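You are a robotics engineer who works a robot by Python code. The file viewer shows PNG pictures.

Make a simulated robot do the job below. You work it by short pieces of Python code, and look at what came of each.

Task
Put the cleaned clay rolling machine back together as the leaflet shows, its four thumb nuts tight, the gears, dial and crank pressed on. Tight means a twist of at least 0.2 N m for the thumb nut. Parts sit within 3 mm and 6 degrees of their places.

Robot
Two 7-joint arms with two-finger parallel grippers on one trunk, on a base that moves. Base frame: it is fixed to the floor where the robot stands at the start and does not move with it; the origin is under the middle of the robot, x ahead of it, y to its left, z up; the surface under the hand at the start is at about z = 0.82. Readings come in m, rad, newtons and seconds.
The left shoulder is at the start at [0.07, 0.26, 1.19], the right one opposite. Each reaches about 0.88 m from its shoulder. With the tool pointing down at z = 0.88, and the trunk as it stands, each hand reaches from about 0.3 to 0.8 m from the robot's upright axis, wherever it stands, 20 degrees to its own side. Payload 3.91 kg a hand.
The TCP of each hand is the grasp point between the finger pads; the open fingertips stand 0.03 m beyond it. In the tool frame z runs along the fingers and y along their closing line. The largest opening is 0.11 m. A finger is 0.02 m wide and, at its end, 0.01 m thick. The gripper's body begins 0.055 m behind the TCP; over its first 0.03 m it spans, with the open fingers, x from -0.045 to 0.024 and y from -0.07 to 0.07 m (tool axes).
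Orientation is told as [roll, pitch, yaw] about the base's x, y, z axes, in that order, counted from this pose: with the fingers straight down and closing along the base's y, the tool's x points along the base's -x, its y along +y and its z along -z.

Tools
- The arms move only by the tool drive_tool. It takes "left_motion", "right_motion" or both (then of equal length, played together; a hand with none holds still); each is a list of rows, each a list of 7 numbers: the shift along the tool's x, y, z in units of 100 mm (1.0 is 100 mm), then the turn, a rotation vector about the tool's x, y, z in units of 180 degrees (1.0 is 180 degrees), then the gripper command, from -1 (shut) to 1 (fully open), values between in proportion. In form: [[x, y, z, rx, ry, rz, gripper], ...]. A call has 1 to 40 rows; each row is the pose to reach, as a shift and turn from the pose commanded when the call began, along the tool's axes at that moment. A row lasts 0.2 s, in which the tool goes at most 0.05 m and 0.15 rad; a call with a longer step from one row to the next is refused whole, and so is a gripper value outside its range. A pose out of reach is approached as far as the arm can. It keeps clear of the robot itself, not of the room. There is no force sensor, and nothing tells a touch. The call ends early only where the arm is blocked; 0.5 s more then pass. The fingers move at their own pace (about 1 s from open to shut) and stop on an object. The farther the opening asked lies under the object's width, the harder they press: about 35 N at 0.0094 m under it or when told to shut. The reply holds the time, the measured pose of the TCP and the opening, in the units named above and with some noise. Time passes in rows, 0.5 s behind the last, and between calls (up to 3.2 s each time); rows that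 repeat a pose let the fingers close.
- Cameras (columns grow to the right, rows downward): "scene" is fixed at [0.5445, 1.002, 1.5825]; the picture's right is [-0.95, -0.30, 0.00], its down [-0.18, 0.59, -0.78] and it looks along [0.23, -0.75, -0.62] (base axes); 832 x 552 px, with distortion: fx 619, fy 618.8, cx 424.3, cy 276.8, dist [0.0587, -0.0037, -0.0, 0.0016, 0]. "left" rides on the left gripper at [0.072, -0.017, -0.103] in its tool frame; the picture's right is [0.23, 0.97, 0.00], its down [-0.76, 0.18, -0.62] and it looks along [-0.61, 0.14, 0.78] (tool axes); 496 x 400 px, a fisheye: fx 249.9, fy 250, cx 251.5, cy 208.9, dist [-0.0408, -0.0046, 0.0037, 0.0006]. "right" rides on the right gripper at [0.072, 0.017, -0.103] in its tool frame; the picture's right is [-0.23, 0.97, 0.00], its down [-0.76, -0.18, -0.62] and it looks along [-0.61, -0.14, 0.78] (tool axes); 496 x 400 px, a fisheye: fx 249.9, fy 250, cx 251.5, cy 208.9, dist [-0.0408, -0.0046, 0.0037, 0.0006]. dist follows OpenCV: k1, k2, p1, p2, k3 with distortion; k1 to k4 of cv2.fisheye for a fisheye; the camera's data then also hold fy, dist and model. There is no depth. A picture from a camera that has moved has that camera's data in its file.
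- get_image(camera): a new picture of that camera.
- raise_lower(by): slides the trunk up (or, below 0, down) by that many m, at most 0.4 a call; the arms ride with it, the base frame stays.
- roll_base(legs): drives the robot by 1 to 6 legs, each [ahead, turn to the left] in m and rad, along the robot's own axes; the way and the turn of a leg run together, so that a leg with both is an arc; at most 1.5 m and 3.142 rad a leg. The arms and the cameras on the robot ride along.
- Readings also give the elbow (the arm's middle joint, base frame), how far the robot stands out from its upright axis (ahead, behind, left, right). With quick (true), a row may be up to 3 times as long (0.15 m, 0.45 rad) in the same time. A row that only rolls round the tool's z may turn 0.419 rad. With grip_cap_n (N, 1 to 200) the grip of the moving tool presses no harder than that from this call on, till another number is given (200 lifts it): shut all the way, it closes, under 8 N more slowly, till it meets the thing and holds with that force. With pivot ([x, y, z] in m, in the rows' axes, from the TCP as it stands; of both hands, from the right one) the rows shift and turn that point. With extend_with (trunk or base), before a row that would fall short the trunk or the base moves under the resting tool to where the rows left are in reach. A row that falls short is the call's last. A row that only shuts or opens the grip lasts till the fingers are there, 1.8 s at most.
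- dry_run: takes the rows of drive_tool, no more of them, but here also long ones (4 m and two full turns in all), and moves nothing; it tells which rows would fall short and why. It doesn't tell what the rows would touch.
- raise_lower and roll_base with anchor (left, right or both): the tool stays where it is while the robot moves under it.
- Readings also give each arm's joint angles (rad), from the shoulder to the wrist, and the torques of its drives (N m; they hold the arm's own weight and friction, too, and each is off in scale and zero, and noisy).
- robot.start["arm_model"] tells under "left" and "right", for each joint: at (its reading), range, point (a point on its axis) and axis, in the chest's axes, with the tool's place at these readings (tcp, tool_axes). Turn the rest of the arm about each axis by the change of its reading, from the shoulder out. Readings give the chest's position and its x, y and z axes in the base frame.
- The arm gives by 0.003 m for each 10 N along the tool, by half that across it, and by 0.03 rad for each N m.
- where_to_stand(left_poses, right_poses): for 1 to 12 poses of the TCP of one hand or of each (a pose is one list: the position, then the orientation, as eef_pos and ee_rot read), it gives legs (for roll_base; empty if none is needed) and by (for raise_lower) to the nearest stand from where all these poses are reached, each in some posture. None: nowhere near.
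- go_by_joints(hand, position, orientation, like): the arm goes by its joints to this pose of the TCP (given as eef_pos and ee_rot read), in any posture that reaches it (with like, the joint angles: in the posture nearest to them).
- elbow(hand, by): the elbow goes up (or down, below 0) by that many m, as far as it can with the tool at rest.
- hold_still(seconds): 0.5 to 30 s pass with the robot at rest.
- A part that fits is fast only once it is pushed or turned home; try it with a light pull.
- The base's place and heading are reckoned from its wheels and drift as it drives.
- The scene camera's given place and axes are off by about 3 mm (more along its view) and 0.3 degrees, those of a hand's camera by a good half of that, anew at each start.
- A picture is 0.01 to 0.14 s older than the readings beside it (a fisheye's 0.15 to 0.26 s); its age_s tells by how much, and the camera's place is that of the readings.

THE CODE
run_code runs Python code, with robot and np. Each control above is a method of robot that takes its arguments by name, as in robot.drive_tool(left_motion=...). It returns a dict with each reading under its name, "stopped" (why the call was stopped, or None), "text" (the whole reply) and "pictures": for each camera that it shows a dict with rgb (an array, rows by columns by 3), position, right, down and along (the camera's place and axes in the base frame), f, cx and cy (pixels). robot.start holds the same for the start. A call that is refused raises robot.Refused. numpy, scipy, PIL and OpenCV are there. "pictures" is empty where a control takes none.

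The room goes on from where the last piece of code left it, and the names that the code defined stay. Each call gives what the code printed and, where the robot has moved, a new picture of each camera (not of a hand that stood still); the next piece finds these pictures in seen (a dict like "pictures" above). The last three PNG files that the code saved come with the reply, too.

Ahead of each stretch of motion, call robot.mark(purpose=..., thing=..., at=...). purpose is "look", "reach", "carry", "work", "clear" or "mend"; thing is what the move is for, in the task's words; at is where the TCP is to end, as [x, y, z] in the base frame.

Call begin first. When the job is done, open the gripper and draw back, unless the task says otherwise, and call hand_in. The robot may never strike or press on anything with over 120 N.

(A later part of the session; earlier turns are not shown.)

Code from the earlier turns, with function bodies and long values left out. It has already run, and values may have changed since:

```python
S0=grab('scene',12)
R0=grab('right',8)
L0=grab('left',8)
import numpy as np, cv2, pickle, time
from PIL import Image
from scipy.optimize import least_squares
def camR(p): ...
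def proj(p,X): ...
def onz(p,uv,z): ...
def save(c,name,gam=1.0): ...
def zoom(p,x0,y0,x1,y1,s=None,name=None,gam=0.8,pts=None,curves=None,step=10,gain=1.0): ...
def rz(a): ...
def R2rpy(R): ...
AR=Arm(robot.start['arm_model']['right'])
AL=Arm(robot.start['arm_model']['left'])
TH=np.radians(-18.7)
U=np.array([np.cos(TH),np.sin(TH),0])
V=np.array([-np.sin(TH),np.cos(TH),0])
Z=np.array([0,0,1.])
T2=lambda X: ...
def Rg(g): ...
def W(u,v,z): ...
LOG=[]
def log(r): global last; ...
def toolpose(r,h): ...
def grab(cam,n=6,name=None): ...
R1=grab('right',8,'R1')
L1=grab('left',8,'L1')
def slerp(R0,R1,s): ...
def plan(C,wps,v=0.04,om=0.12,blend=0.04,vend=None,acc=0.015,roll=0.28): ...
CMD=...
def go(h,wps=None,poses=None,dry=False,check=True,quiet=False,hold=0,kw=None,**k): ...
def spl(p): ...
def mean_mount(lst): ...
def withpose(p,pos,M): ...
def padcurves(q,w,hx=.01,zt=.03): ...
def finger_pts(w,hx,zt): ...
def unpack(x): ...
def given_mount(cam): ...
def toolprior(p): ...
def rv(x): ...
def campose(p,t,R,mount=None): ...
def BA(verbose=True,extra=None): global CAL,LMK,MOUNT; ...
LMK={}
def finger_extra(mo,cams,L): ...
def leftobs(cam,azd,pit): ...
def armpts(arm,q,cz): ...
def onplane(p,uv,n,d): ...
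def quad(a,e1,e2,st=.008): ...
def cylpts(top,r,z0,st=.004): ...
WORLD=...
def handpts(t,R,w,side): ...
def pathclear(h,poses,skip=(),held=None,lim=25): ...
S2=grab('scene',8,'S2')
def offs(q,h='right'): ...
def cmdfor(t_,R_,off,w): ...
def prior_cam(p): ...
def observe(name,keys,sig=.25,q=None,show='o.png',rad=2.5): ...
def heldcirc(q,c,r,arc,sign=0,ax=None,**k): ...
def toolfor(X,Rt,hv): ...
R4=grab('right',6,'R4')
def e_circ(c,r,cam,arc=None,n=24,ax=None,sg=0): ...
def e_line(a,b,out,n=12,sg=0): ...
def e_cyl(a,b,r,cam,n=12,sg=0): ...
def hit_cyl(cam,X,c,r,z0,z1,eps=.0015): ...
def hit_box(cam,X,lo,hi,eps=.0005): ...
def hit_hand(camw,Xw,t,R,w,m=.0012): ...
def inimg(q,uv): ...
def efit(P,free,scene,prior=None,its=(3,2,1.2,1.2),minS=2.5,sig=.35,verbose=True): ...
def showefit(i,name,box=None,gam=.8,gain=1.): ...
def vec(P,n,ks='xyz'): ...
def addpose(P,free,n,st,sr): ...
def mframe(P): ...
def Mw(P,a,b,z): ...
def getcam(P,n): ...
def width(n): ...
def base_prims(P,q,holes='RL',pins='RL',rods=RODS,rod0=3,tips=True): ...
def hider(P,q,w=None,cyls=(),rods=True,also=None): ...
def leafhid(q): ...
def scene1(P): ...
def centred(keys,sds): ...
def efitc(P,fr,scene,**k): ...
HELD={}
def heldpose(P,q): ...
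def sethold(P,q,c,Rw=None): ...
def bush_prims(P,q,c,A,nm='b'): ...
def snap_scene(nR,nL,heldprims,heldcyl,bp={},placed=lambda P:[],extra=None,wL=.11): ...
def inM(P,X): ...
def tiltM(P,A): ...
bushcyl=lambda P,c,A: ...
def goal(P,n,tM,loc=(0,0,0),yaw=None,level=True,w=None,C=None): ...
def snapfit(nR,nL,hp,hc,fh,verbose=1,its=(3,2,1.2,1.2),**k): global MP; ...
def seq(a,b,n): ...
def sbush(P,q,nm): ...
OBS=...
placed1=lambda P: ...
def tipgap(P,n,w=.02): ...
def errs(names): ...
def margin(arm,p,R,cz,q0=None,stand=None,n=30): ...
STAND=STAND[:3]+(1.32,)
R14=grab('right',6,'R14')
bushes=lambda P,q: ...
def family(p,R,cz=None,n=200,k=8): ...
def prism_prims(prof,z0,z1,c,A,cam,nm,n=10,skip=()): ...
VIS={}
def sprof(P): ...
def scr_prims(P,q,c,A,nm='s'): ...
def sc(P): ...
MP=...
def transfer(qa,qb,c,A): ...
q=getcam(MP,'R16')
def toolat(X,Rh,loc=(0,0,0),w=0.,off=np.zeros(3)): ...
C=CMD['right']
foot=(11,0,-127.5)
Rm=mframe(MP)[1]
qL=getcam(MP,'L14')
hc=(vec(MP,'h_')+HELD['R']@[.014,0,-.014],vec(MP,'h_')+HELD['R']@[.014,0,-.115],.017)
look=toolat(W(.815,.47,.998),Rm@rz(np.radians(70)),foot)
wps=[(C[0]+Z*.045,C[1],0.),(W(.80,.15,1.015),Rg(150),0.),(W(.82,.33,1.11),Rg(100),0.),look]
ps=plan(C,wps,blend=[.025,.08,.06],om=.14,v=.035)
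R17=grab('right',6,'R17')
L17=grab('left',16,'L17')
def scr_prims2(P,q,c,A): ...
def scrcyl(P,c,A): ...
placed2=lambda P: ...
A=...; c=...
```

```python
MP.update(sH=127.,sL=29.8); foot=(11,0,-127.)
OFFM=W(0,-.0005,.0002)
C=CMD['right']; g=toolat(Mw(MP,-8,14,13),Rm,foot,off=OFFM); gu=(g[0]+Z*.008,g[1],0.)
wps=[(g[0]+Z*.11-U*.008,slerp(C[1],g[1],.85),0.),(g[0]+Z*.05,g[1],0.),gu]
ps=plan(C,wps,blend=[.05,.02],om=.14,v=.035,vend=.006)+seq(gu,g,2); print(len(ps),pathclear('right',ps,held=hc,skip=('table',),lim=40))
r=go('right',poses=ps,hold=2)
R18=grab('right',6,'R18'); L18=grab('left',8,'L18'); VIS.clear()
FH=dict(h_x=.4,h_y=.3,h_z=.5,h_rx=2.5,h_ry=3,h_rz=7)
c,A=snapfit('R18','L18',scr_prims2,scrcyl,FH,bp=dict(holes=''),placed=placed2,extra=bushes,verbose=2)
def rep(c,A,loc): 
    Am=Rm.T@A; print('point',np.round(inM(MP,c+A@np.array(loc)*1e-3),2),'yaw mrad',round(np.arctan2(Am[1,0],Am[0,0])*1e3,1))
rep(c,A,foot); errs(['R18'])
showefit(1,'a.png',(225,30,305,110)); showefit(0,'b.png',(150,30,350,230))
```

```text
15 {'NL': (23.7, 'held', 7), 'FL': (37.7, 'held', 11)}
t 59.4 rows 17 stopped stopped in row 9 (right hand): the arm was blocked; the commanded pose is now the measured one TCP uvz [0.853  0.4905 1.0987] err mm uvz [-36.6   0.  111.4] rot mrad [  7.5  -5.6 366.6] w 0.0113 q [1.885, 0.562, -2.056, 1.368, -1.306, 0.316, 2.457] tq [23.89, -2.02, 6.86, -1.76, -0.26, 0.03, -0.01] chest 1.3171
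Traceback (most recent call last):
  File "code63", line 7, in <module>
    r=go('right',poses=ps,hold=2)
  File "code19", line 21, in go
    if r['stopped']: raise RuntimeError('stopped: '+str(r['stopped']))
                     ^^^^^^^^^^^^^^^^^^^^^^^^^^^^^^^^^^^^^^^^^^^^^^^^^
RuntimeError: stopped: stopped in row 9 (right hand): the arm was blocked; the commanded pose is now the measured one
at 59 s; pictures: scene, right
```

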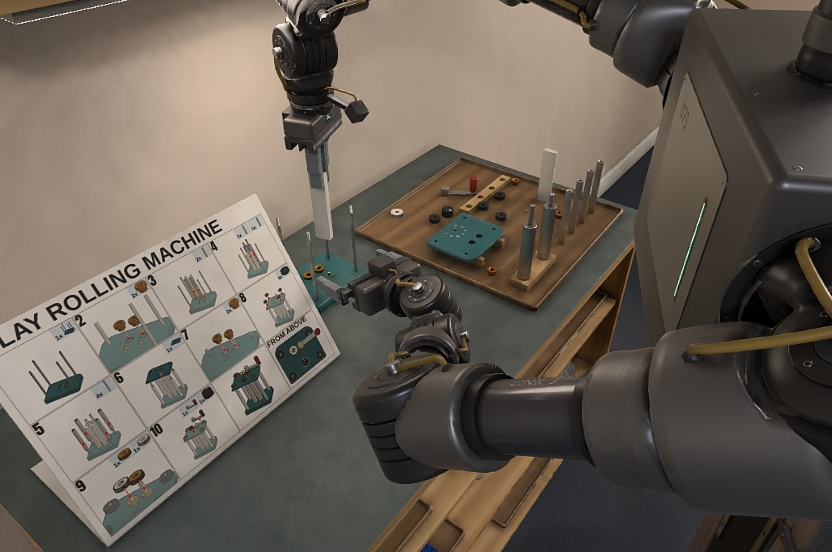

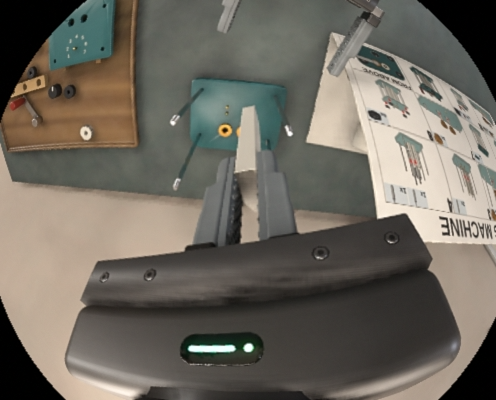

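```python
print(last['text'])
for i,(p,R,w) in enumerate(ps): print(i+1,T2(p),np.round(np.degrees(R2rpy(R))-[0,0,np.degrees(TH)],1))
p,R=toolpose(last,'right'); CMD['right']=(p,R,0.)
R18=grab('right',6,'R18'); L18=grab('left',8,'L18'); S3=grab('scene',8,'S3'); VIS.clear()
c,A=snapfit('R18','L18',scr_prims2,scrcyl,dict(h_x=1,h_y=.5,h_z=1,h_rx=4,h_ry=20,h_rz=7),bp=dict(holes=''),placed=placed2,extra=bushes,verbose=1)
showefit(0,'b.png',(150,50,350,230)); showefit(1,'a.png')
d=np.abs(S3['f32']-S2['f32']).mean(-1); save(np.clip(d*6,0,255)[150:552,0:480],'c.png')
```

```text
time: 59.4
left_eef_pos: [0.8808, 0.2495, 0.9468]
left_ee_rot: [0.003, -1.329, -0.575]
left_gripper_width: 0.11
left_joint angles: [0.941, -0.257, -1.983, 1.124, 0.555, -0.742, 1.183]
left_joint torques: [11.88, -13.25, 10.14, 3.65, 2.41, 0.17, -0.45]
left_elbow: [0.6596, 0.6278, 1.0938]
right_eef_pos: [0.9652, 0.1911, 1.0987]
right_ee_rot: [0.003, -0.01, 0.012]
right_gripper_width: 0.0113
right_joint angles: [1.885, 0.562, -2.056, 1.368, -1.306, 0.316, 2.457]
right_joint torques: [23.89, -2.02, 6.86, -1.76, -0.26, 0.03, -0.01]
right_elbow: [0.7669, 0.0608, 1.4089]
right joints allow a turn about the tool's z of: [0.524, -5.585]
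trunk travel left (down, up): [-0.828, 0.112]
robot x, y, heading: [0.3261, 0.4495, 0.115]
stands out: [0.657, 0.284, 0.329, 0.522]
chest position: [0.3245, 0.4492, 1.3171]
chest axes: [[0.9935, 0.1134, 0.0011], [-0.1134, 0.9935, 0.0001], [-0.001, -0.0002, 1.0]]
stopped in row 9 (right hand): the arm was blocked; the commanded pose is now the measured one
1 [0.8166 0.4694 1.1341] [-0.2 -0.2 65.8]
2 [0.8229 0.4714 1.1305] [-0.2 -0.2 60.3]
3 [0.8315 0.4742 1.1257] [-0.2 -0.2 52.8]
4 [0.8401 0.477  1.1208] [-0.2 -0.2 45.3]
5 [0.8486 0.4797 1.116 ] [-0.2 -0.2 37.7]
6 [0.8572 0.4825 1.1111] [-0.2 -0.2 30.2]
7 [0.8658 0.4853 1.1062] [-0.2 -0.2 22.7]
8 [0.8744 0.4881 1.1013] [-0.2 -0.2 15.1]
9 [0.8822 0.4901 1.0856] [-0.2 -0.2  7.6]
10 [0.8874 0.4904 1.0537] [-0.2 -0.2  1.3]
11 [0.8895 0.4904 1.025 ] [-0.2 -0.2 -1.5]
12 [0.8896 0.4904 1.0055] [-0.2 -0.2 -1.6]
13 [0.8896 0.4904 0.9953] [-0.2 -0.2 -1.6]
14 [0.8896 0.4904 0.9913] [-0.2 -0.2 -1.6]
15 [0.8896 0.4904 0.9873] [-0.2 -0.2 -1.6]
h_x=9.20(0.33) h_y=-0.63(0.22) h_z=10.00(0.47) h_rx=-1.14(2.19) h_ry=5.82(2.90) h_rz=-0.29(5.64) R18.x=4.46(0.35) R18.rx=0.80(1.26) R18.y=0.08(0.30) R18.ry=-2.82(1.37) R18.z=-1.12(0.47) R18.rz=1.10(1.52) L18.x=0.79(0.42) L18.rx=2.13(1.33) L18.y=1.08(0.25) L18.ry=1.12(1.54) L18.z=-2.52(0.31) L18.rz=0.58(1.63)
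held at [-50.74  12.22 249.75] tilt [-1.1 -8.4]
at 59 s; pictures: b.png, a.png, c.png
```

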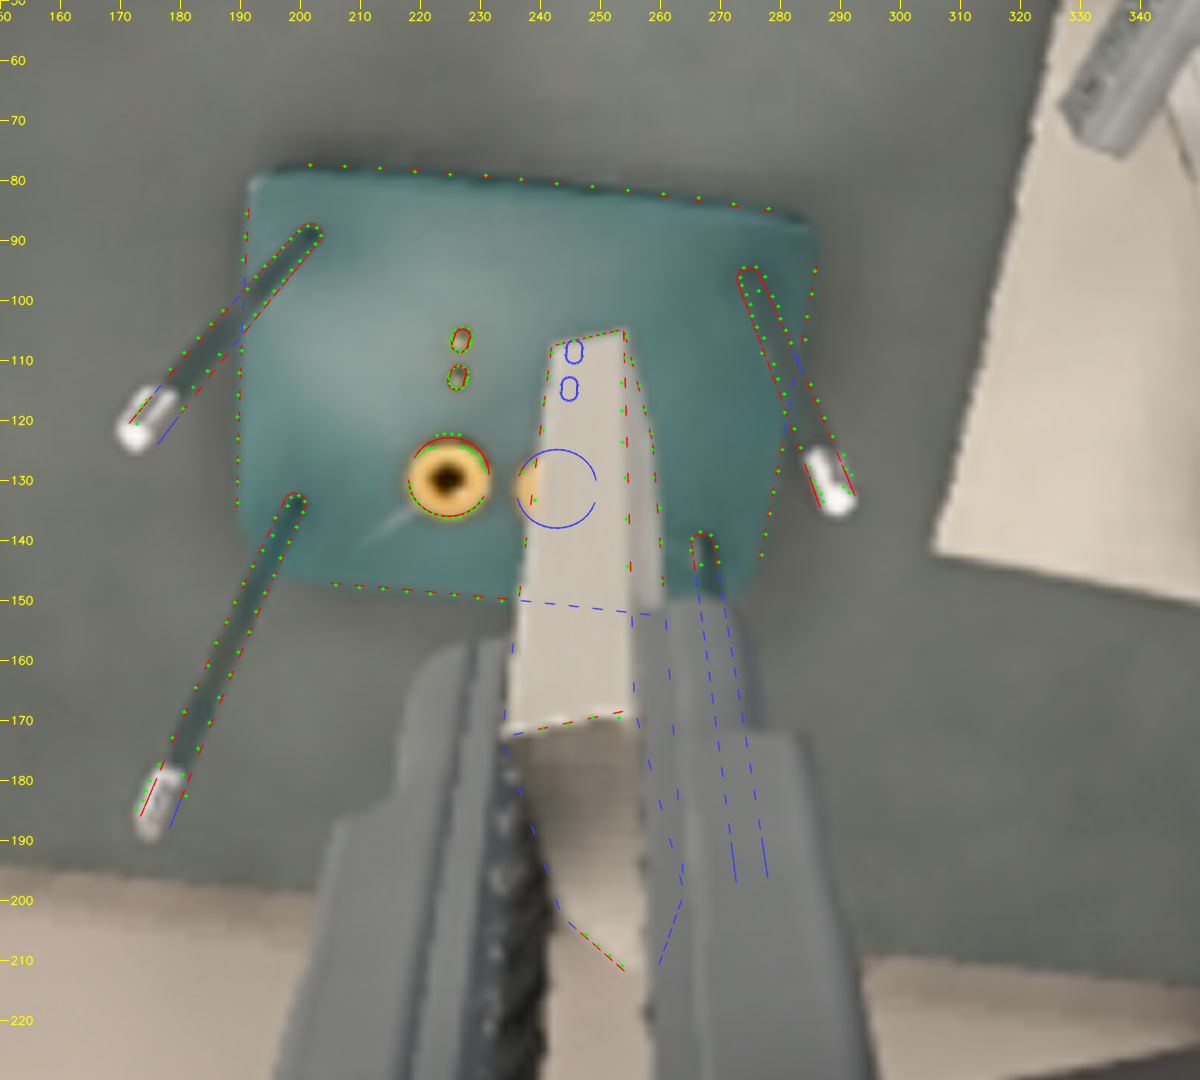

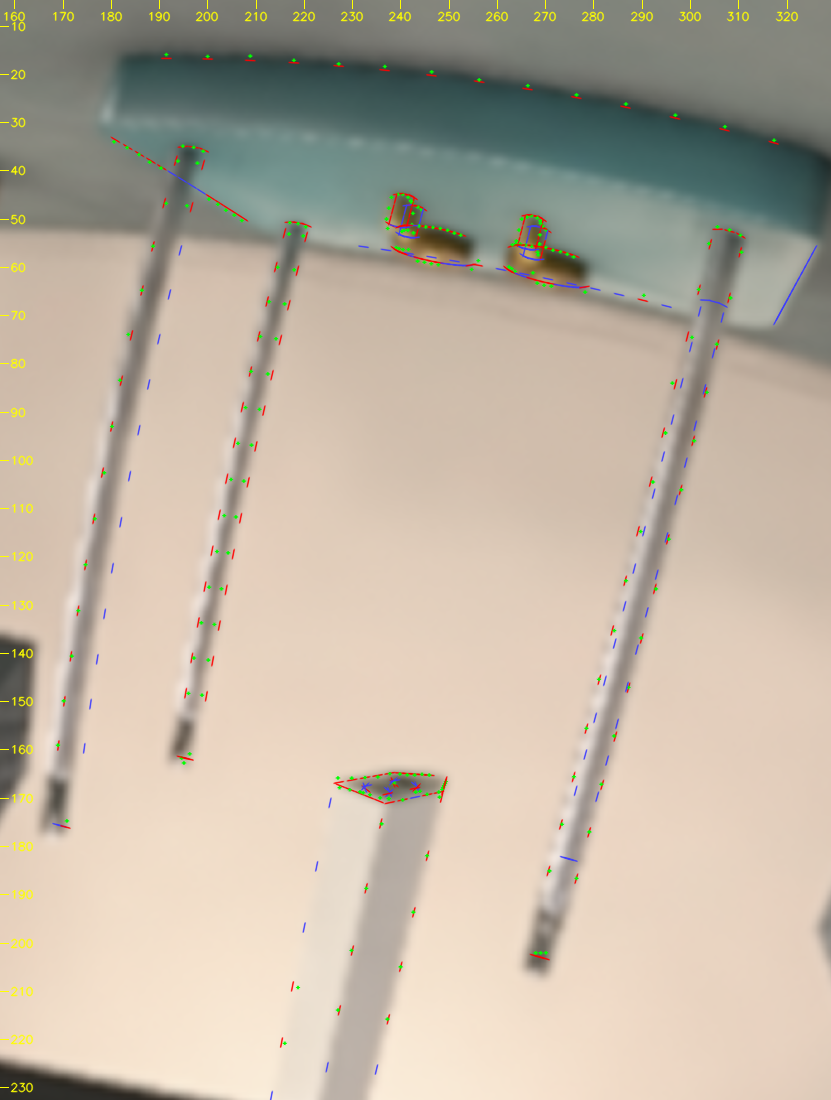

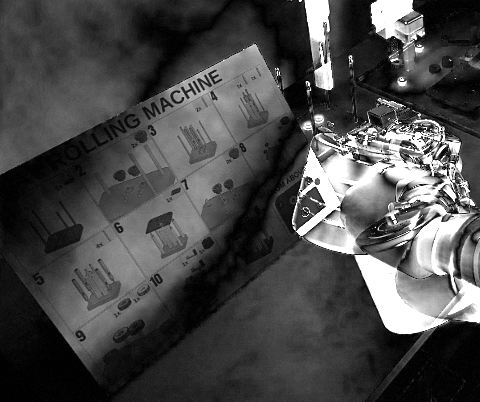

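```python
def sc_s(n):
    def sc(P):
        q=getcam(P,n); pr=base_prims(P,q,holes='',pins=''); pr={k:v for k,v in pr.items() if k[:3]=='rod' or k in('eF','eR')}
        return [(q,pr,hider(P,q,None,also=lambda nm,X:leafhid(q)(nm,X)|(proj(q,X)[:,1]>272)))]
    return sc
for n in ('S0','S2','S3'): Q=efit(MP,dict(mu=5,mv=5,myaw=30),sc_s(n),its=(2,1.2,1.2))
zoom(S0,0,0,200,60,name='a.png',gam=.7)
a=zoom(S2,265,185,375,300,s=6); b=zoom(S3,265,185,375,300,s=6); Image.fromarray(np.hstack([a,b])).save('b.png')
zoom(L18,0,150,496,400,name='c.png',step=20,gam=.6)
pts=armpts(AR,last['right_joint angles'],1.32); print(np.array([T2(p) for p in pts]))
```

```text
mu=898.81(0.47) mv=475.69(0.42) myaw=-15.11(3.71)
mu=898.83(0.48) mv=475.72(0.43) myaw=-16.75(3.59)
mu=897.71(0.50) mv=475.86(0.44) myaw=-14.97(4.27)
[[0.3409 0.3256 1.3201]
 [0.4493 0.3097 1.3499]
 [0.709  0.3016 1.4099]
 [0.8307 0.4963 1.3643]
 [0.854  0.4887 1.2907]
 [0.8545 0.4891 1.2357]
 [0.8556 0.49   1.1007]]
at 59 s; pictures: a.png, b.png, c.png
```

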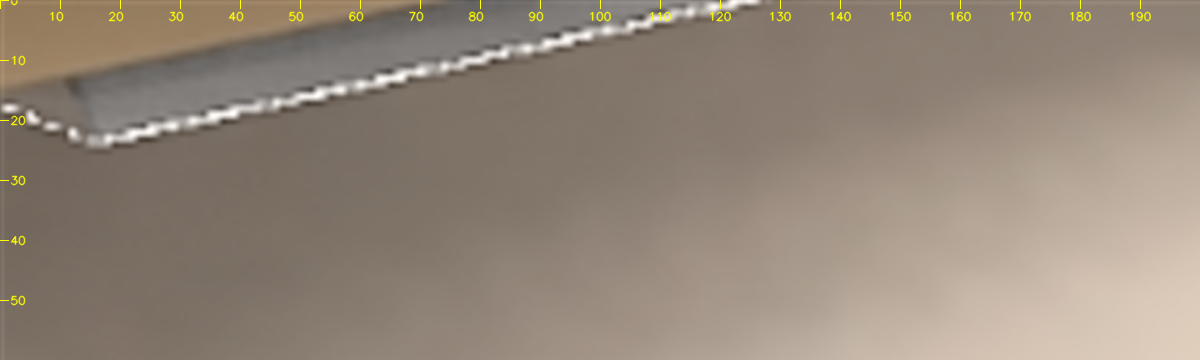

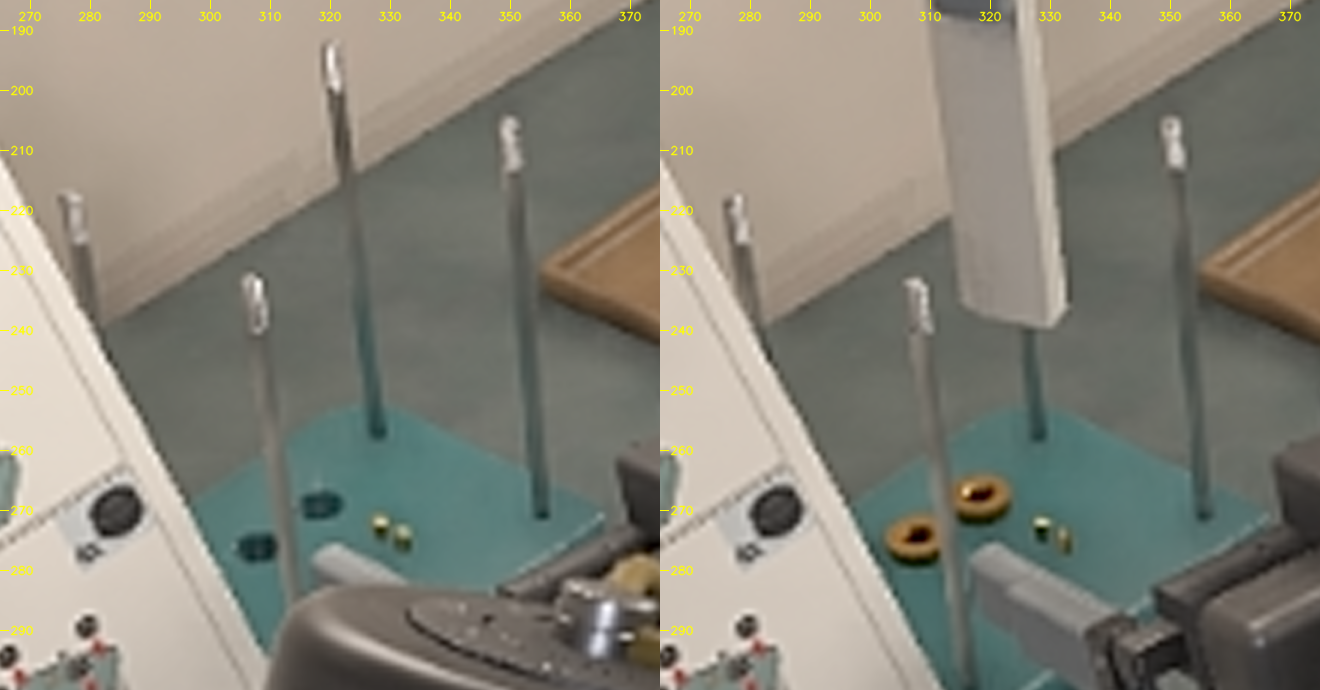

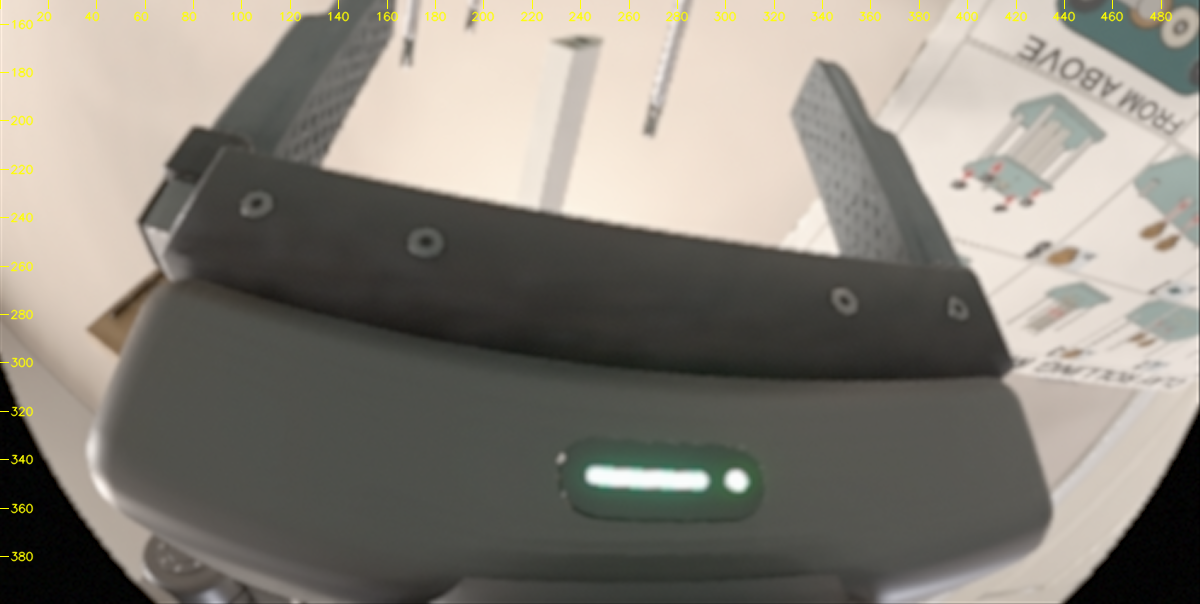

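```python
zoom(L18,0,230,110,340,name='a.png',gam=.7)
T=[zoom(p,0,200,496,400,s=1.4,step=40,gam=.6) for p in (R0,L0,R1,L1,R18,R17,R14,R4)]
Image.fromarray(np.vstack([np.hstack(T[i:i+2]) for i in range(0,8,2)])).save('b.png')
qL=getcam(MP,'L18'); qS=getcam(MP,'S3')
for z in (1.38,1.40,1.42,1.45,1.48):
    print(z,'L',[np.round(T2(onz(qL,uv,z)),3)[:2] for uv in [(37,286),(68,263),(50,296)]],'S edge',[np.round(T2(onz(qS,uv,z)),3)[:2] for uv in [(0,14.5),(75,0)]],'lamp',[np.round(T2(onz(qS,uv,z)),3)[:2] for uv in [(16,23.5),(127,0),(0,17.5)]])
```

```text
1.38 L [array([0.852, 0.014]), array([0.987, 0.023]), array([0.854, 0.074])] S edge [array([0.964, 0.815]), array([0.959, 0.736])] lamp [array([0.922, 0.821]), array([0.916, 0.699]), array([0.953, 0.821])]
1.4 L [array([ 0.861, -0.008]), array([1.001, 0.002]), array([0.864, 0.055])] S edge [array([0.887, 0.845]), array([0.883, 0.774])] lamp [array([0.85, 0.85]), array([0.845, 0.741]), array([0.878, 0.85 ])]
1.42 L [array([ 0.87, -0.03]), array([ 1.016, -0.02 ]), array([0.873, 0.036])] S edge [array([0.811, 0.875]), array([0.807, 0.812])] lamp [array([0.778, 0.88 ]), array([0.773, 0.782]), array([0.803, 0.879])]
1.45 L [array([ 0.884, -0.062]), array([ 1.038, -0.052]), array([0.886, 0.007])] S edge [array([0.697, 0.92 ]), array([0.694, 0.868])] lamp [array([0.67 , 0.924]), array([0.666, 0.844]), array([0.69 , 0.924])]
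1.48 L [array([ 0.897, -0.095]), array([ 1.06 , -0.083]), array([ 0.9  , -0.021])] S edge [array([0.583, 0.965]), array([0.58 , 0.925])] lamp [array([0.562, 0.968]), array([0.559, 0.906]), array([0.578, 0.968])]
at 59 s; pictures: a.png, b.png
```

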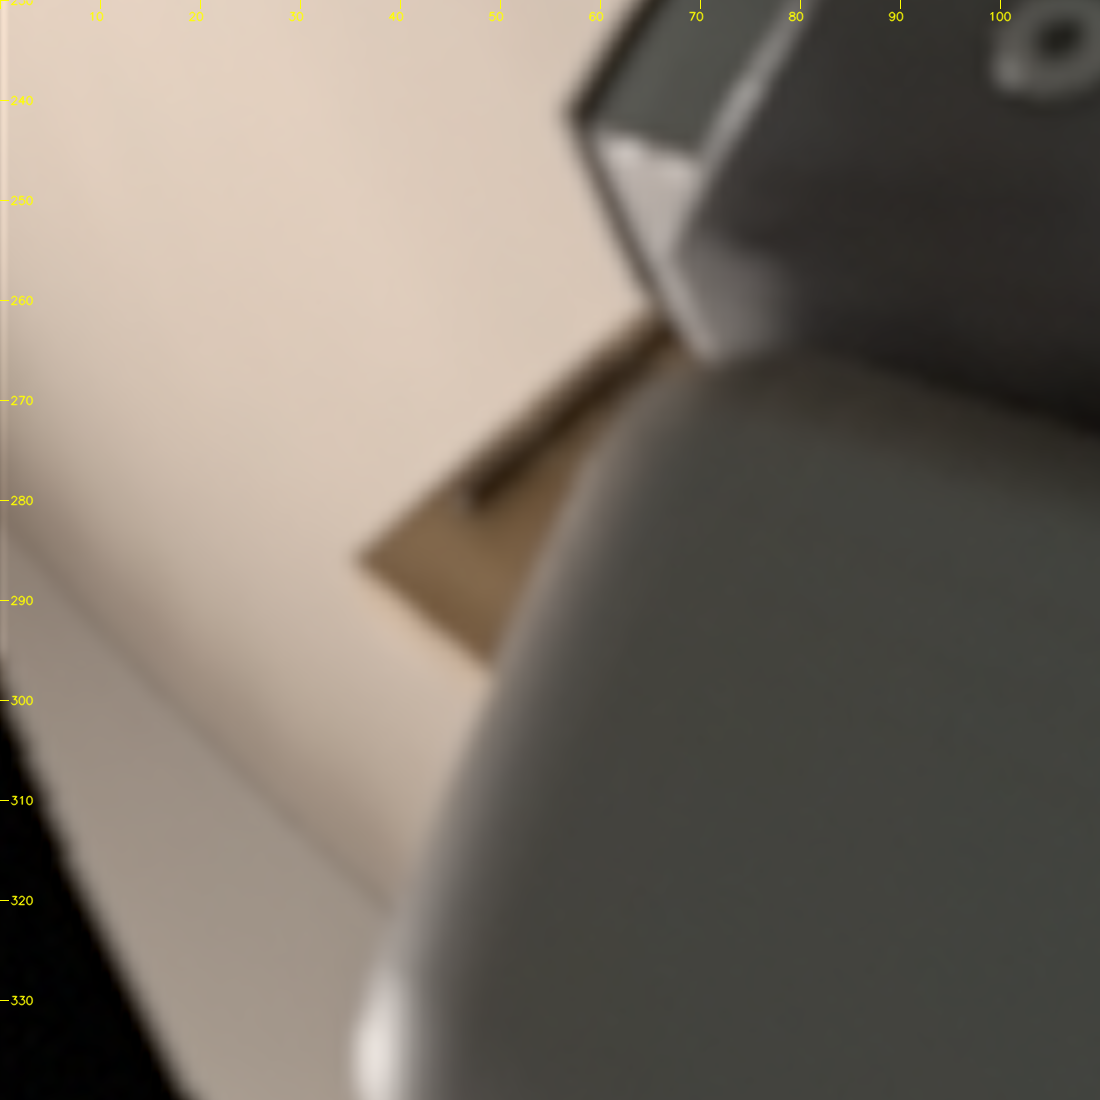

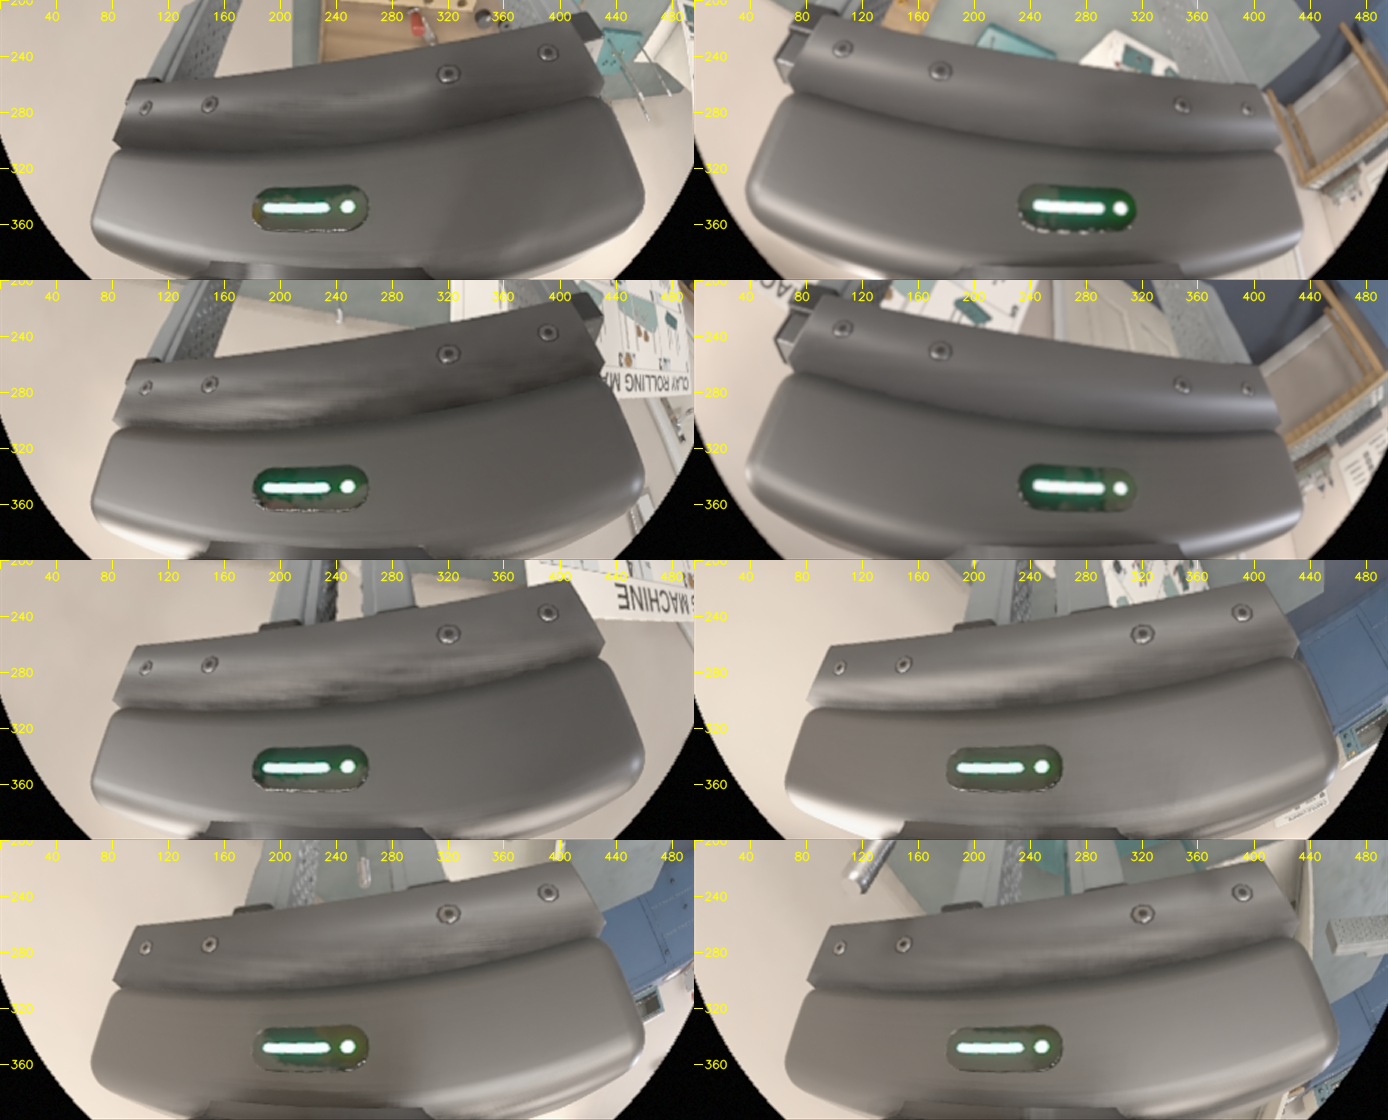

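```python
# tray landmarks seen in R18 give the true camera place
q=getcam(MP,'R18'); Fs=observe('R18',['gearW','nut4','c3','c4','h1','h2'],q=q,rad=3)
OBS[:]=[o for o in OBS if o[0]!='R18']
t0,R0_=toolprior(R18)
def f(x):
    qq=campose(R18,t0+x[:3]*1e-3,rv(x[3:]*1e-3)@R0_)
    return np.r_[np.concatenate([proj(qq,LMK[k])-Fs[k]['uv'] for k in Fs])/.25,x/[6,6,.7,1.2,1.2,4]]
s=least_squares(f,np.zeros(6)); print('tray says',np.round(s.x,2),np.round(np.sqrt(np.diag(np.linalg.inv(s.jac.T@s.jac))),2))
fr=dict(mu=6,mv=6,myaw=10,h_x=.4,h_y=.3,h_z=.5,h_rx=2.5,h_ry=3,h_rz=7); addpose(MP,fr,'R18',.6,1.5); addpose(MP,fr,'L18',.8,1.5)
Q=efitc(MP,fr,snap_scene('R18','L18',scr_prims2,scrcyl,bp=dict(holes=''),placed=placed2,extra=bushes),its=(3,2,1.2,1.2))
print(MP['mu'],MP['mv'],MP['myaw'])
```

```text
gearW d px [0.19 0.97] r 4.01 rms 0.12 48
nut4 d px [0.31 0.9 ] r 3.18 rms 0.08 48
c3 d px [0.38 0.77] r 3.22 rms 0.14 48
c4 d px [-0.19  0.87] r 3.12 rms 0.06 48
h1 d px [-0.08  0.79] r 7.07 rms 0.1 48
h2 d px [-0.03  0.73] r 6.96 rms 0.11 48
tray says [ 4.59  1.09 -0.76  0.59 -0.05  0.31] [0.78 0.7  0.57 1.12 1.17 2.32]
mu=894.19(0.54) mv=473.58(0.51) myaw=-16.19(2.27) h_x=8.93(0.22) h_y=-0.69(0.17) h_z=10.55(0.31) h_rx=-0.76(1.64) h_ry=5.82(2.00) h_rz=1.20(5.47) R18.x=0.54(0.50) R18.rx=0.53(1.08) R18.y=0.03(0.49) R18.ry=1.14(1.21) R18.z=-1.74(0.34) R18.rz=-0.21(1.39) L18.x=-0.87(0.55) L18.rx=0.96(1.11) L18.y=-0.06(0.52) L18.ry=2.02(1.29) L18.z=-3.25(0.25) L18.rz=0.02(1.37)
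899.2454495725765 475.2423708040895 -16.397845850170548
at 59 s; pictures: o.png
```

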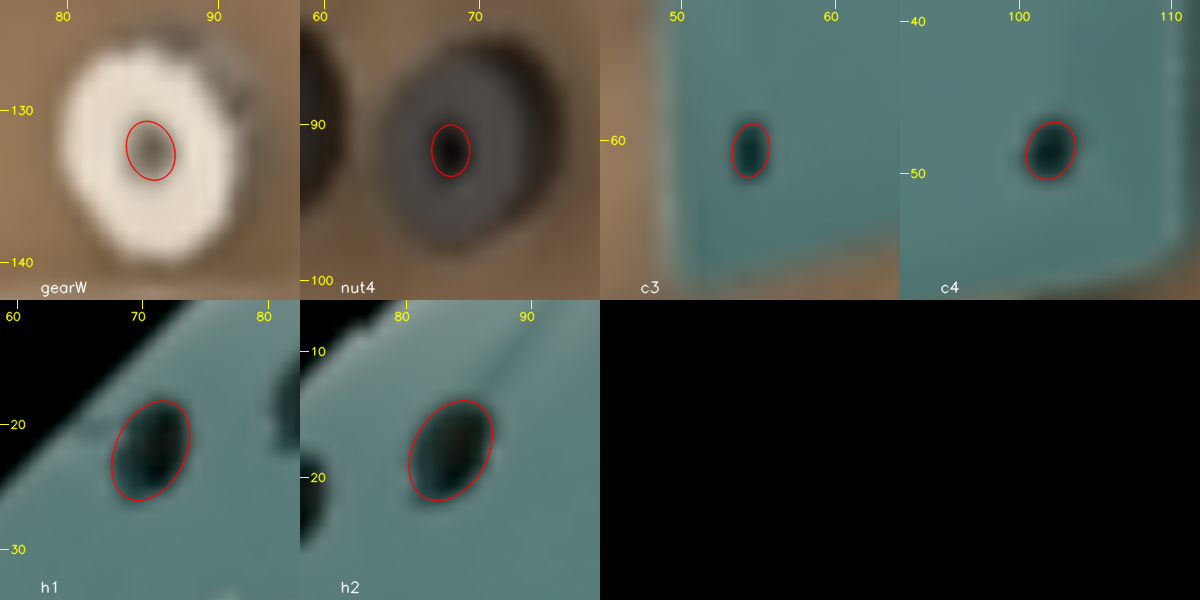

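```python
def chest():
    return np.array([.3270,.4497,STAND[3]]),rz(.1138)
def armtrack(h,poses,q=None):
    A=AR if h=='right' else AL; q=np.array(last[h+'_joint angles'] if q is None else q); c,Rb=chest(); out=[]; ps_=[CMD[h]]+list(poses)
    for a,b in zip(ps_[:-1],ps_[1:]):
        for s in (.5,1):
            q,e=A.ik(Rb.T@(a[0]+(b[0]-a[0])*s-c),Rb.T@slerp(a[1],b[1],s),q,m=0.0,it=30); out.append((q,e))
    return out
def armballs(h,q):
    A=AR if h=='right' else AL; c,Rb=chest(); p,R,Ps,As=A.fk(np.array(q),True); Ps=Ps@Rb.T+c
    B=[(Ps[3],.068),(Ps[4],.057),(Ps[5],.057)]
    B+=[(Ps[3]+(Ps[4]-Ps[3])*s,.05) for s in (.2,.4,.6,.8)]+[(Ps[1]+(Ps[3]-Ps[1])*s,.055) for s in (.3,.45,.6,.75,.9)]
    return B
def shelfdist(X):
    u,v,z=T2(X); u=u-.018*(v-.48)
    d=[np.hypot(max(.871-u,0),max(1.402-z,0))]
    for ul in np.arange(.885,1.0,.005): d.append(np.hypot(max(ul-u,0),max(1.402-(ul-.853)*.285-z,0)))
    return min(d)
def armclear(h,poses,q=None,skip=('table','wall','plate')):
    tr=armtrack(h,poses,q); out={}; oth='left' if h=='right' else 'right'; OB=armballs(oth,last[oth+'_joint angles'])
    for i,(q,e) in enumerate(tr):
        for j,(c,r_) in enumerate(armballs(h,q)):
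            D={'shelf':shelfdist(c)-r_,'table':c[2]-r_-.835,'wall':1.062-c@U-r_,'otherarm':min(np.linalg.norm(c-c2)-r_-r2 for c2,r2 in OB)}
            for k,P in WORLD.items():
                if k not in skip: D[k]=np.linalg.norm(P-c,axis=1).min()-r_
            for k,d in D.items():
                if d<.06 and d*1e3<out.get(k,(1e9,))[0]: out[k]=(round(float(d*1e3),1),j,i//2)
    out['qend']=np.round(tr[-1][0],2).tolist(); out['ikerr']=round(max(e for q,e in tr),4)
    return out
print('old path',armclear('right',ps,q=LOG[-2]['right_joint angles']))
print('now',min(shelfdist(c)-r_ for c,r_ in armballs('right',last['right_joint angles'])))
MP['h_ry']=2.; MP['h_z']=10.; MP['h_x']=9.15
C=CMD['right']; g=toolat(Mw(MP,-8,14,20),Rm,foot,off=OFFM); gu=(g[0]+Z*.008,g[1],0.)
wps=[(C[0]-Z*.045,slerp(C[1],g[1],.4),0.),(g[0]+Z*.035,g[1],0.),gu]
ps=plan(C,wps,blend=[.02,.02],om=.12,v=.025,vend=.006,acc=.01)+seq(gu,g,2); print(len(ps),pathclear('right',ps,held=hc,skip=('table',),lim=40),armclear('right',ps)); go('right',poses=ps,dry=True)
```

```text
old path {'shelf': (-12.1, 1, 7), 'qend': [1.64, 0.47, -2.09, 1.06, -1.17, 0.28, 2.67], 'ikerr': np.float64(0.0001)}
now -0.00048769498298727176
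9 {'NL': (17.5, 'held', 0), 'FL': (37.5, 'held', 8)} {'shelf': (3.5, 1, 0), 'qend': [1.65, 0.48, -2.07, 1.07, -1.19, 0.28, 2.67], 'ikerr': np.float64(0.0001)}
9 rows: every row is in reach
at 59 s; pictures: scene
```

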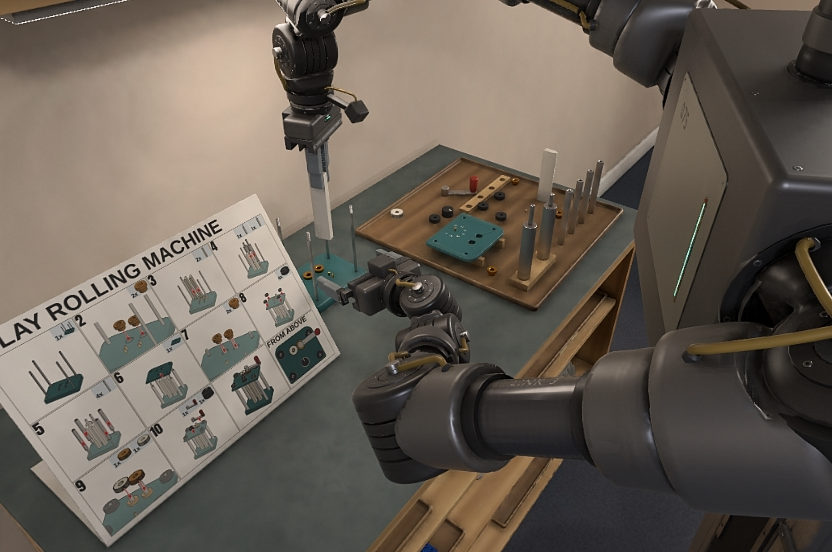

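```python
robot.mark(purpose='carry',thing='first scraper to the left pair of pins',at=[float(x) for x in Mw(MP,-8,14,138)])
r=go('right',poses=ps,hold=2); print(r['robot x, y, heading'],r['chest position'],r['left_eef_pos'])
R19=grab('right',6,'R19'); L19=grab('left',8,'L19'); S4=grab('scene',8,'S4'); VIS.clear()
FH=dict(h_x=.4,h_y=.3,h_z=.5,h_rx=2.5,h_ry=3,h_rz=7)
def rep(c,A,loc): 
    Am=mframe(MP)[1].T@A; print('point',np.round(inM(MP,c+A@np.array(loc)*1e-3),2),'yaw mrad',round(np.arctan2(Am[1,0],Am[0,0])*1e3,1))
c,A=snapfit('R19','L19',scr_prims2,scrcyl,dict(FH,mu=4,mv=4,myaw=5),bp=dict(holes=''),placed=placed2,extra=bushes,verbose=2,its=(4,3,2,1.2,1.2))
rep(c,A,foot); errs(['R19'])
showefit(1,'a.png',(225,30,305,110)); showefit(0,'b.png',(150,30,350,230))
Q=efit(MP,dict(mu=5,mv=5,myaw=30),sc_s('S4'),its=(2,1.2,1.2))
```

```text
t 62.3 rows 11 stopped None TCP uvz [0.8918 0.4898 0.9921] err mm uvz [ 2.3 -0.6 -2.3] rot mrad [2.8 3.3 2.6] w 0.0113 q [1.639, 0.475, -2.044, 1.037, -1.213, 0.272, 2.635] tq [25.08, -1.38, 5.32, -2.05, -0.24, 0.17, -0.1] chest 1.3178
[0.3257, 0.4495, 0.115] [0.3268, 0.4498, 1.3178] [0.8813, 0.2487, 0.9461]
h_x=9.01(0.22) h_y=-0.89(0.17) h_z=10.23(0.28) h_rx=-1.87(1.72) h_ry=4.11(2.19) h_rz=1.31(5.84) mu=899.76(0.64) mv=474.38(0.63) myaw=-14.07(1.78) R19.x=0.03(0.63) R19.rx=-1.56(0.92) R19.y=0.27(0.63) R19.ry=-0.35(0.89) R19.z=-0.33(0.19) R19.rz=-0.93(1.56) L19.x=-0.06(0.66) L19.rx=-0.03(1.28) L19.y=-0.36(0.64) L19.ry=0.41(1.49) L19.z=-0.08(0.29) L19.rz=0.47(1.59)
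   rodNR:28/0.08/0.10 thrNR:8/-0.48/0.48 tipNR:10/-0.21/0.21 footNR:3/0.03/0.03 rodNL:15/-0.04/0.59 thrNL:7/0.23/0.26 tipNL:10/0.07/0.26 footNL:3/0.06/0.26 rodFR:26/0.25/0.25 footFR:3/0.08/0.08 rodFL:26/0.08/0.14 footFL:3/0.08/0.08 pinfR1:4/-0.23/0.23 pinsR1:6/0.09/0.09 pintR1:4/0.26/0.26 pinfR2:4/-0.26/0.26 pinsR2:6/0.04/0.09 pintR2:4/0.28/0.28 eN:14/-0.02/0.13 eF:2/-0.05/0.05 eR:12/0.32/0.32 eL:7/0.18/0.18 srightv0:8/0.20/0.27 srightt1:4/0.12/0.12 srightb4:4/-0.10/0.26 srightv4:4/-0.04/0.10 srightt5:4/0.30/0.30 srightb5:5/-0.28/0.28 srightv5:8/0.31/0.31 b1top:8/-0.18/0.18 b1fl:9/0.54/0.64 b2top:3/0.21/0.21 b2fl:4/1.02/1.02
   rodNR:23/-0.16/0.16 tipNR:3/0.11/0.11 footNR:3/0.15/0.18 rodNL:28/-0.24/0.31 footNL:3/0.07/0.07 rodFR:25/-0.13/0.24 tipFR:3/0.04/0.04 footFR:3/0.09/0.09 pinfR1:2/0.08/0.17 pinsR1:2/0.62/0.62 pintR1:1/-0.61/0.61 pinfR2:4/0.10/0.11 pinsR2:6/-0.23/0.23 pintR2:2/-0.90/0.90 pinfL1:3/0.06/1.02 pinsL1:2/0.91/0.91 pinfL2:4/-0.27/0.27 pinsL2:6/-0.13/0.19 eN:14/-0.04/0.07 eR:10/-0.01/0.05 sleftv0:5/0.06/0.09 sleftb4:4/0.37/0.37 sleftv4:8/0.00/0.13 sleftt5:4/0.56/0.56 sleftb5:5/-0.20/0.20 sleftv5:8/0.18/0.18 b1top:12/-0.37/0.46 b1fl:10/-0.19/0.22 b2top:8/-0.23/0.73 b2fl:11/0.03/0.20
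held at [-17.18  14.53 144.85] tilt [ 4.7 -0.5]
point [-6.78 14.6  17.8 ] yaw mrad 0.7
R19 [ 2.2  -0.64 -1.75] [1.3 2.5 1.5] reading [ 2.3 -0.6 -2.3] prior [ 2.3 -0.9 -1.4]
mu=897.72(0.54) mv=475.84(0.48) myaw=-12.87(3.64)
at 62 s; pictures: scene, right, a.png, b.png
```

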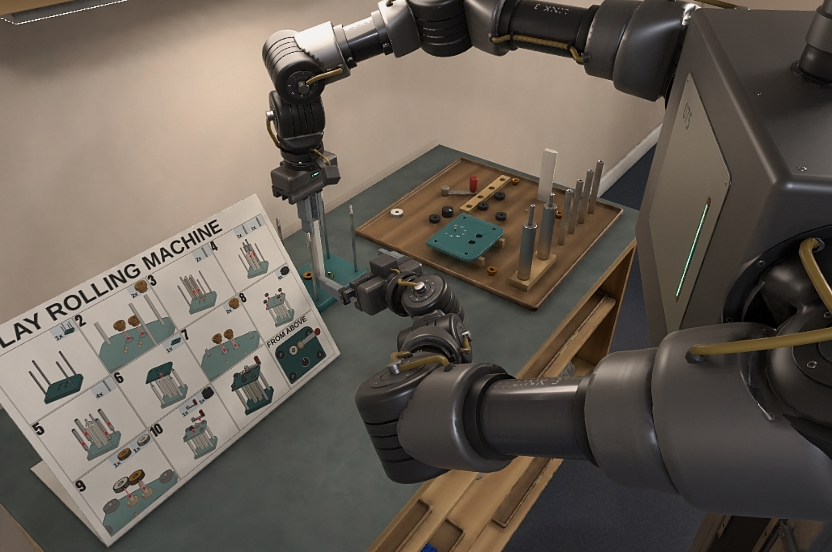

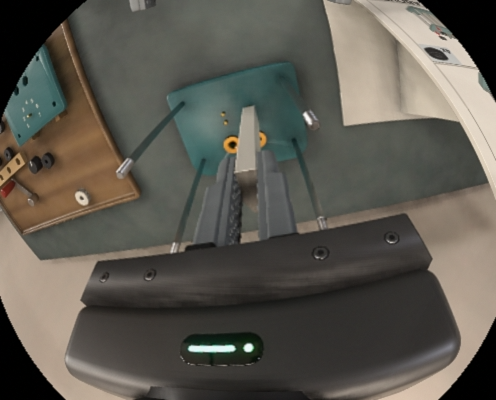

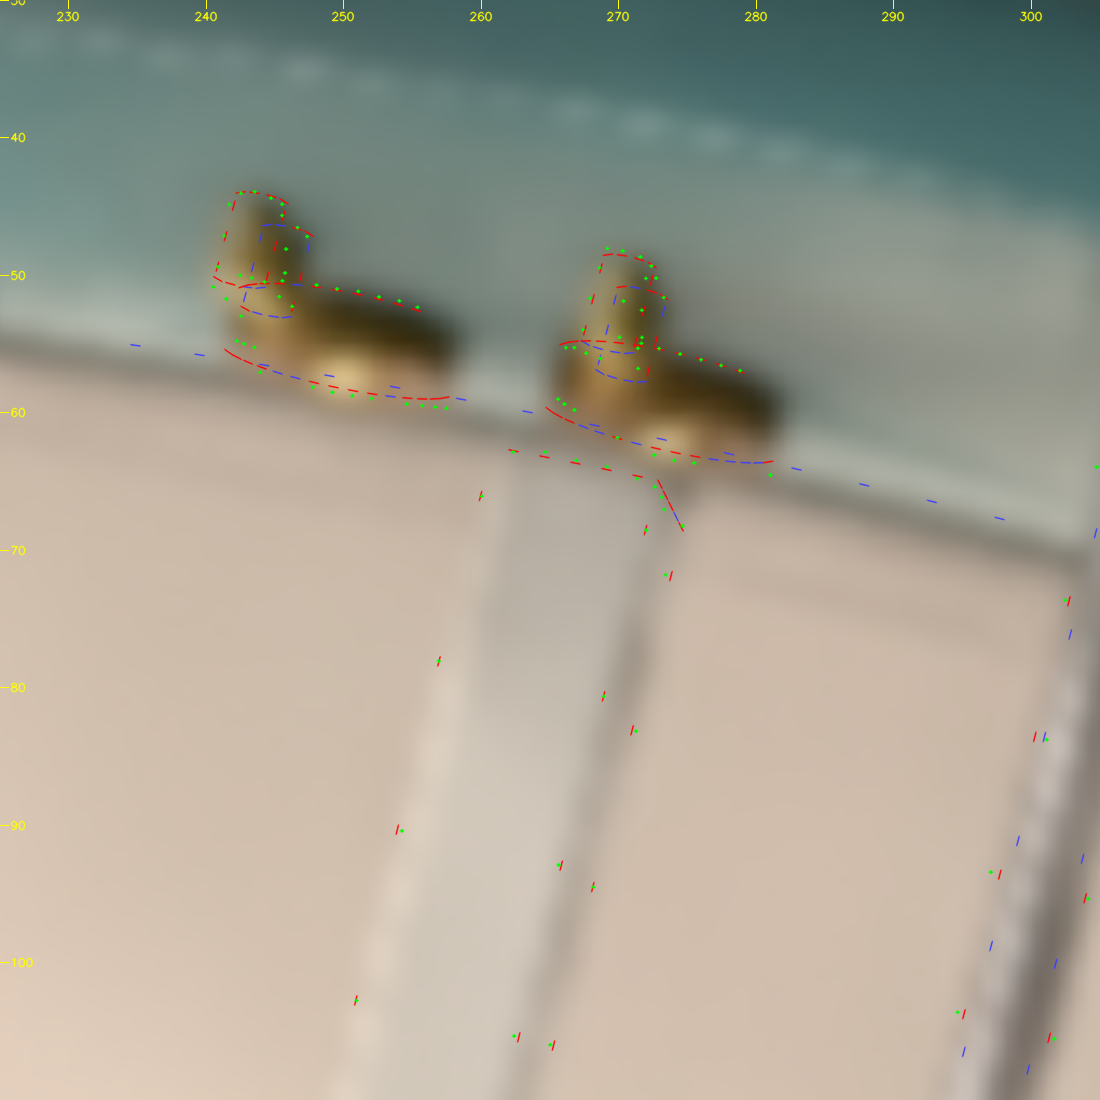

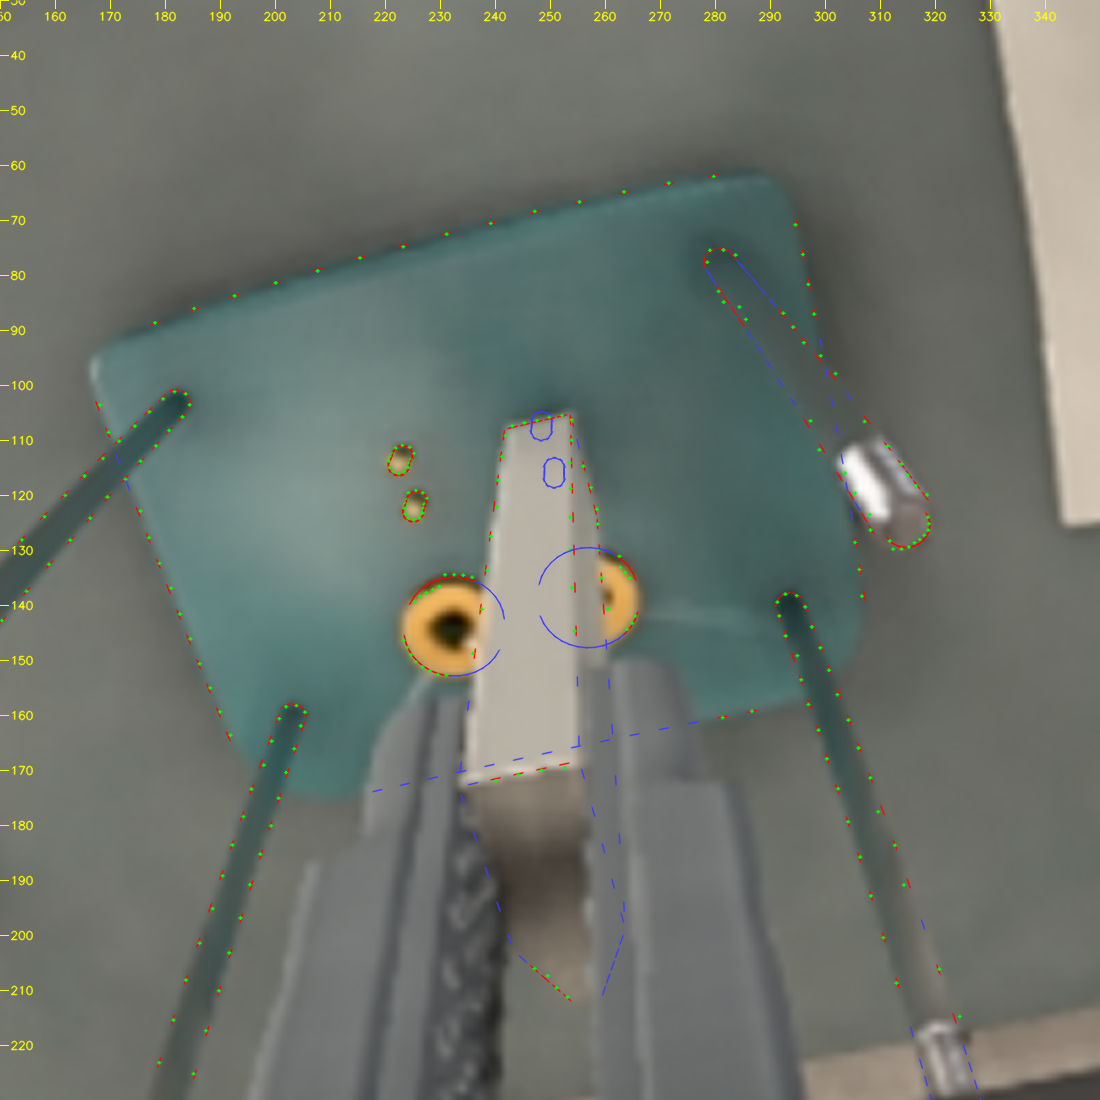

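```python
Rm=mframe(MP)[1]
g=goal(MP,'R19',(-8,14,10.3),foot,yaw=0)
r=go('right',poses=seq(CMD['right'],g,2),hold=2)
R20=grab('right',6,'R20'); L20=grab('left',8,'L20'); VIS.clear()
FH2=dict(h_x=.2,h_y=.15,h_z=.25,h_rx=1.5,h_ry=2,h_rz=4)
c,A=snapfit('R20','L20',scr_prims2,scrcyl,FH2,bp=dict(holes=''),placed=placed2,extra=bushes)
rep(c,A,foot); errs(['R20'])
showefit(1,'a.png',(235,35,305,95))
```

```text
t 63.2 rows 4 stopped None TCP uvz [0.8892 0.4893 0.9852] err mm uvz [ 1.4 -0.6 -1.7] rot mrad [ 2.1 -3.   3.3] w 0.0113 q [1.628, 0.485, -2.037, 1.065, -1.201, 0.241, 2.653] tq [25.92, -0.56, 5.83, -1.87, -0.22, 0.21, -0.07] chest 1.3178
h_x=8.98(0.15) h_y=-0.91(0.12) h_z=10.20(0.20) h_rx=-1.31(1.18) h_ry=4.78(1.62) h_rz=1.20(3.76) R20.x=2.00(0.13) R20.rx=-1.29(0.99) R20.y=-0.07(0.12) R20.ry=-0.27(0.99) R20.z=0.41(0.25) R20.rz=-0.31(1.26) L20.x=0.26(0.36) L20.rx=-0.56(1.27) L20.y=-0.73(0.23) L20.ry=0.51(1.50) L20.z=-0.46(0.29) L20.rz=0.20(1.50)
held at [-17.99  14.18 137.91] tilt [-5.9  0.5]
point [-6.23 14.13 10.98] yaw mrad 1.7
R20 [ 3.12 -0.43 -1.11] [ 0.1 -4.   3.3] reading [ 1.4 -0.6 -1.7] prior [ 1.2 -1.  -1.5]
at 63 s; pictures: scene, right, a.png
```

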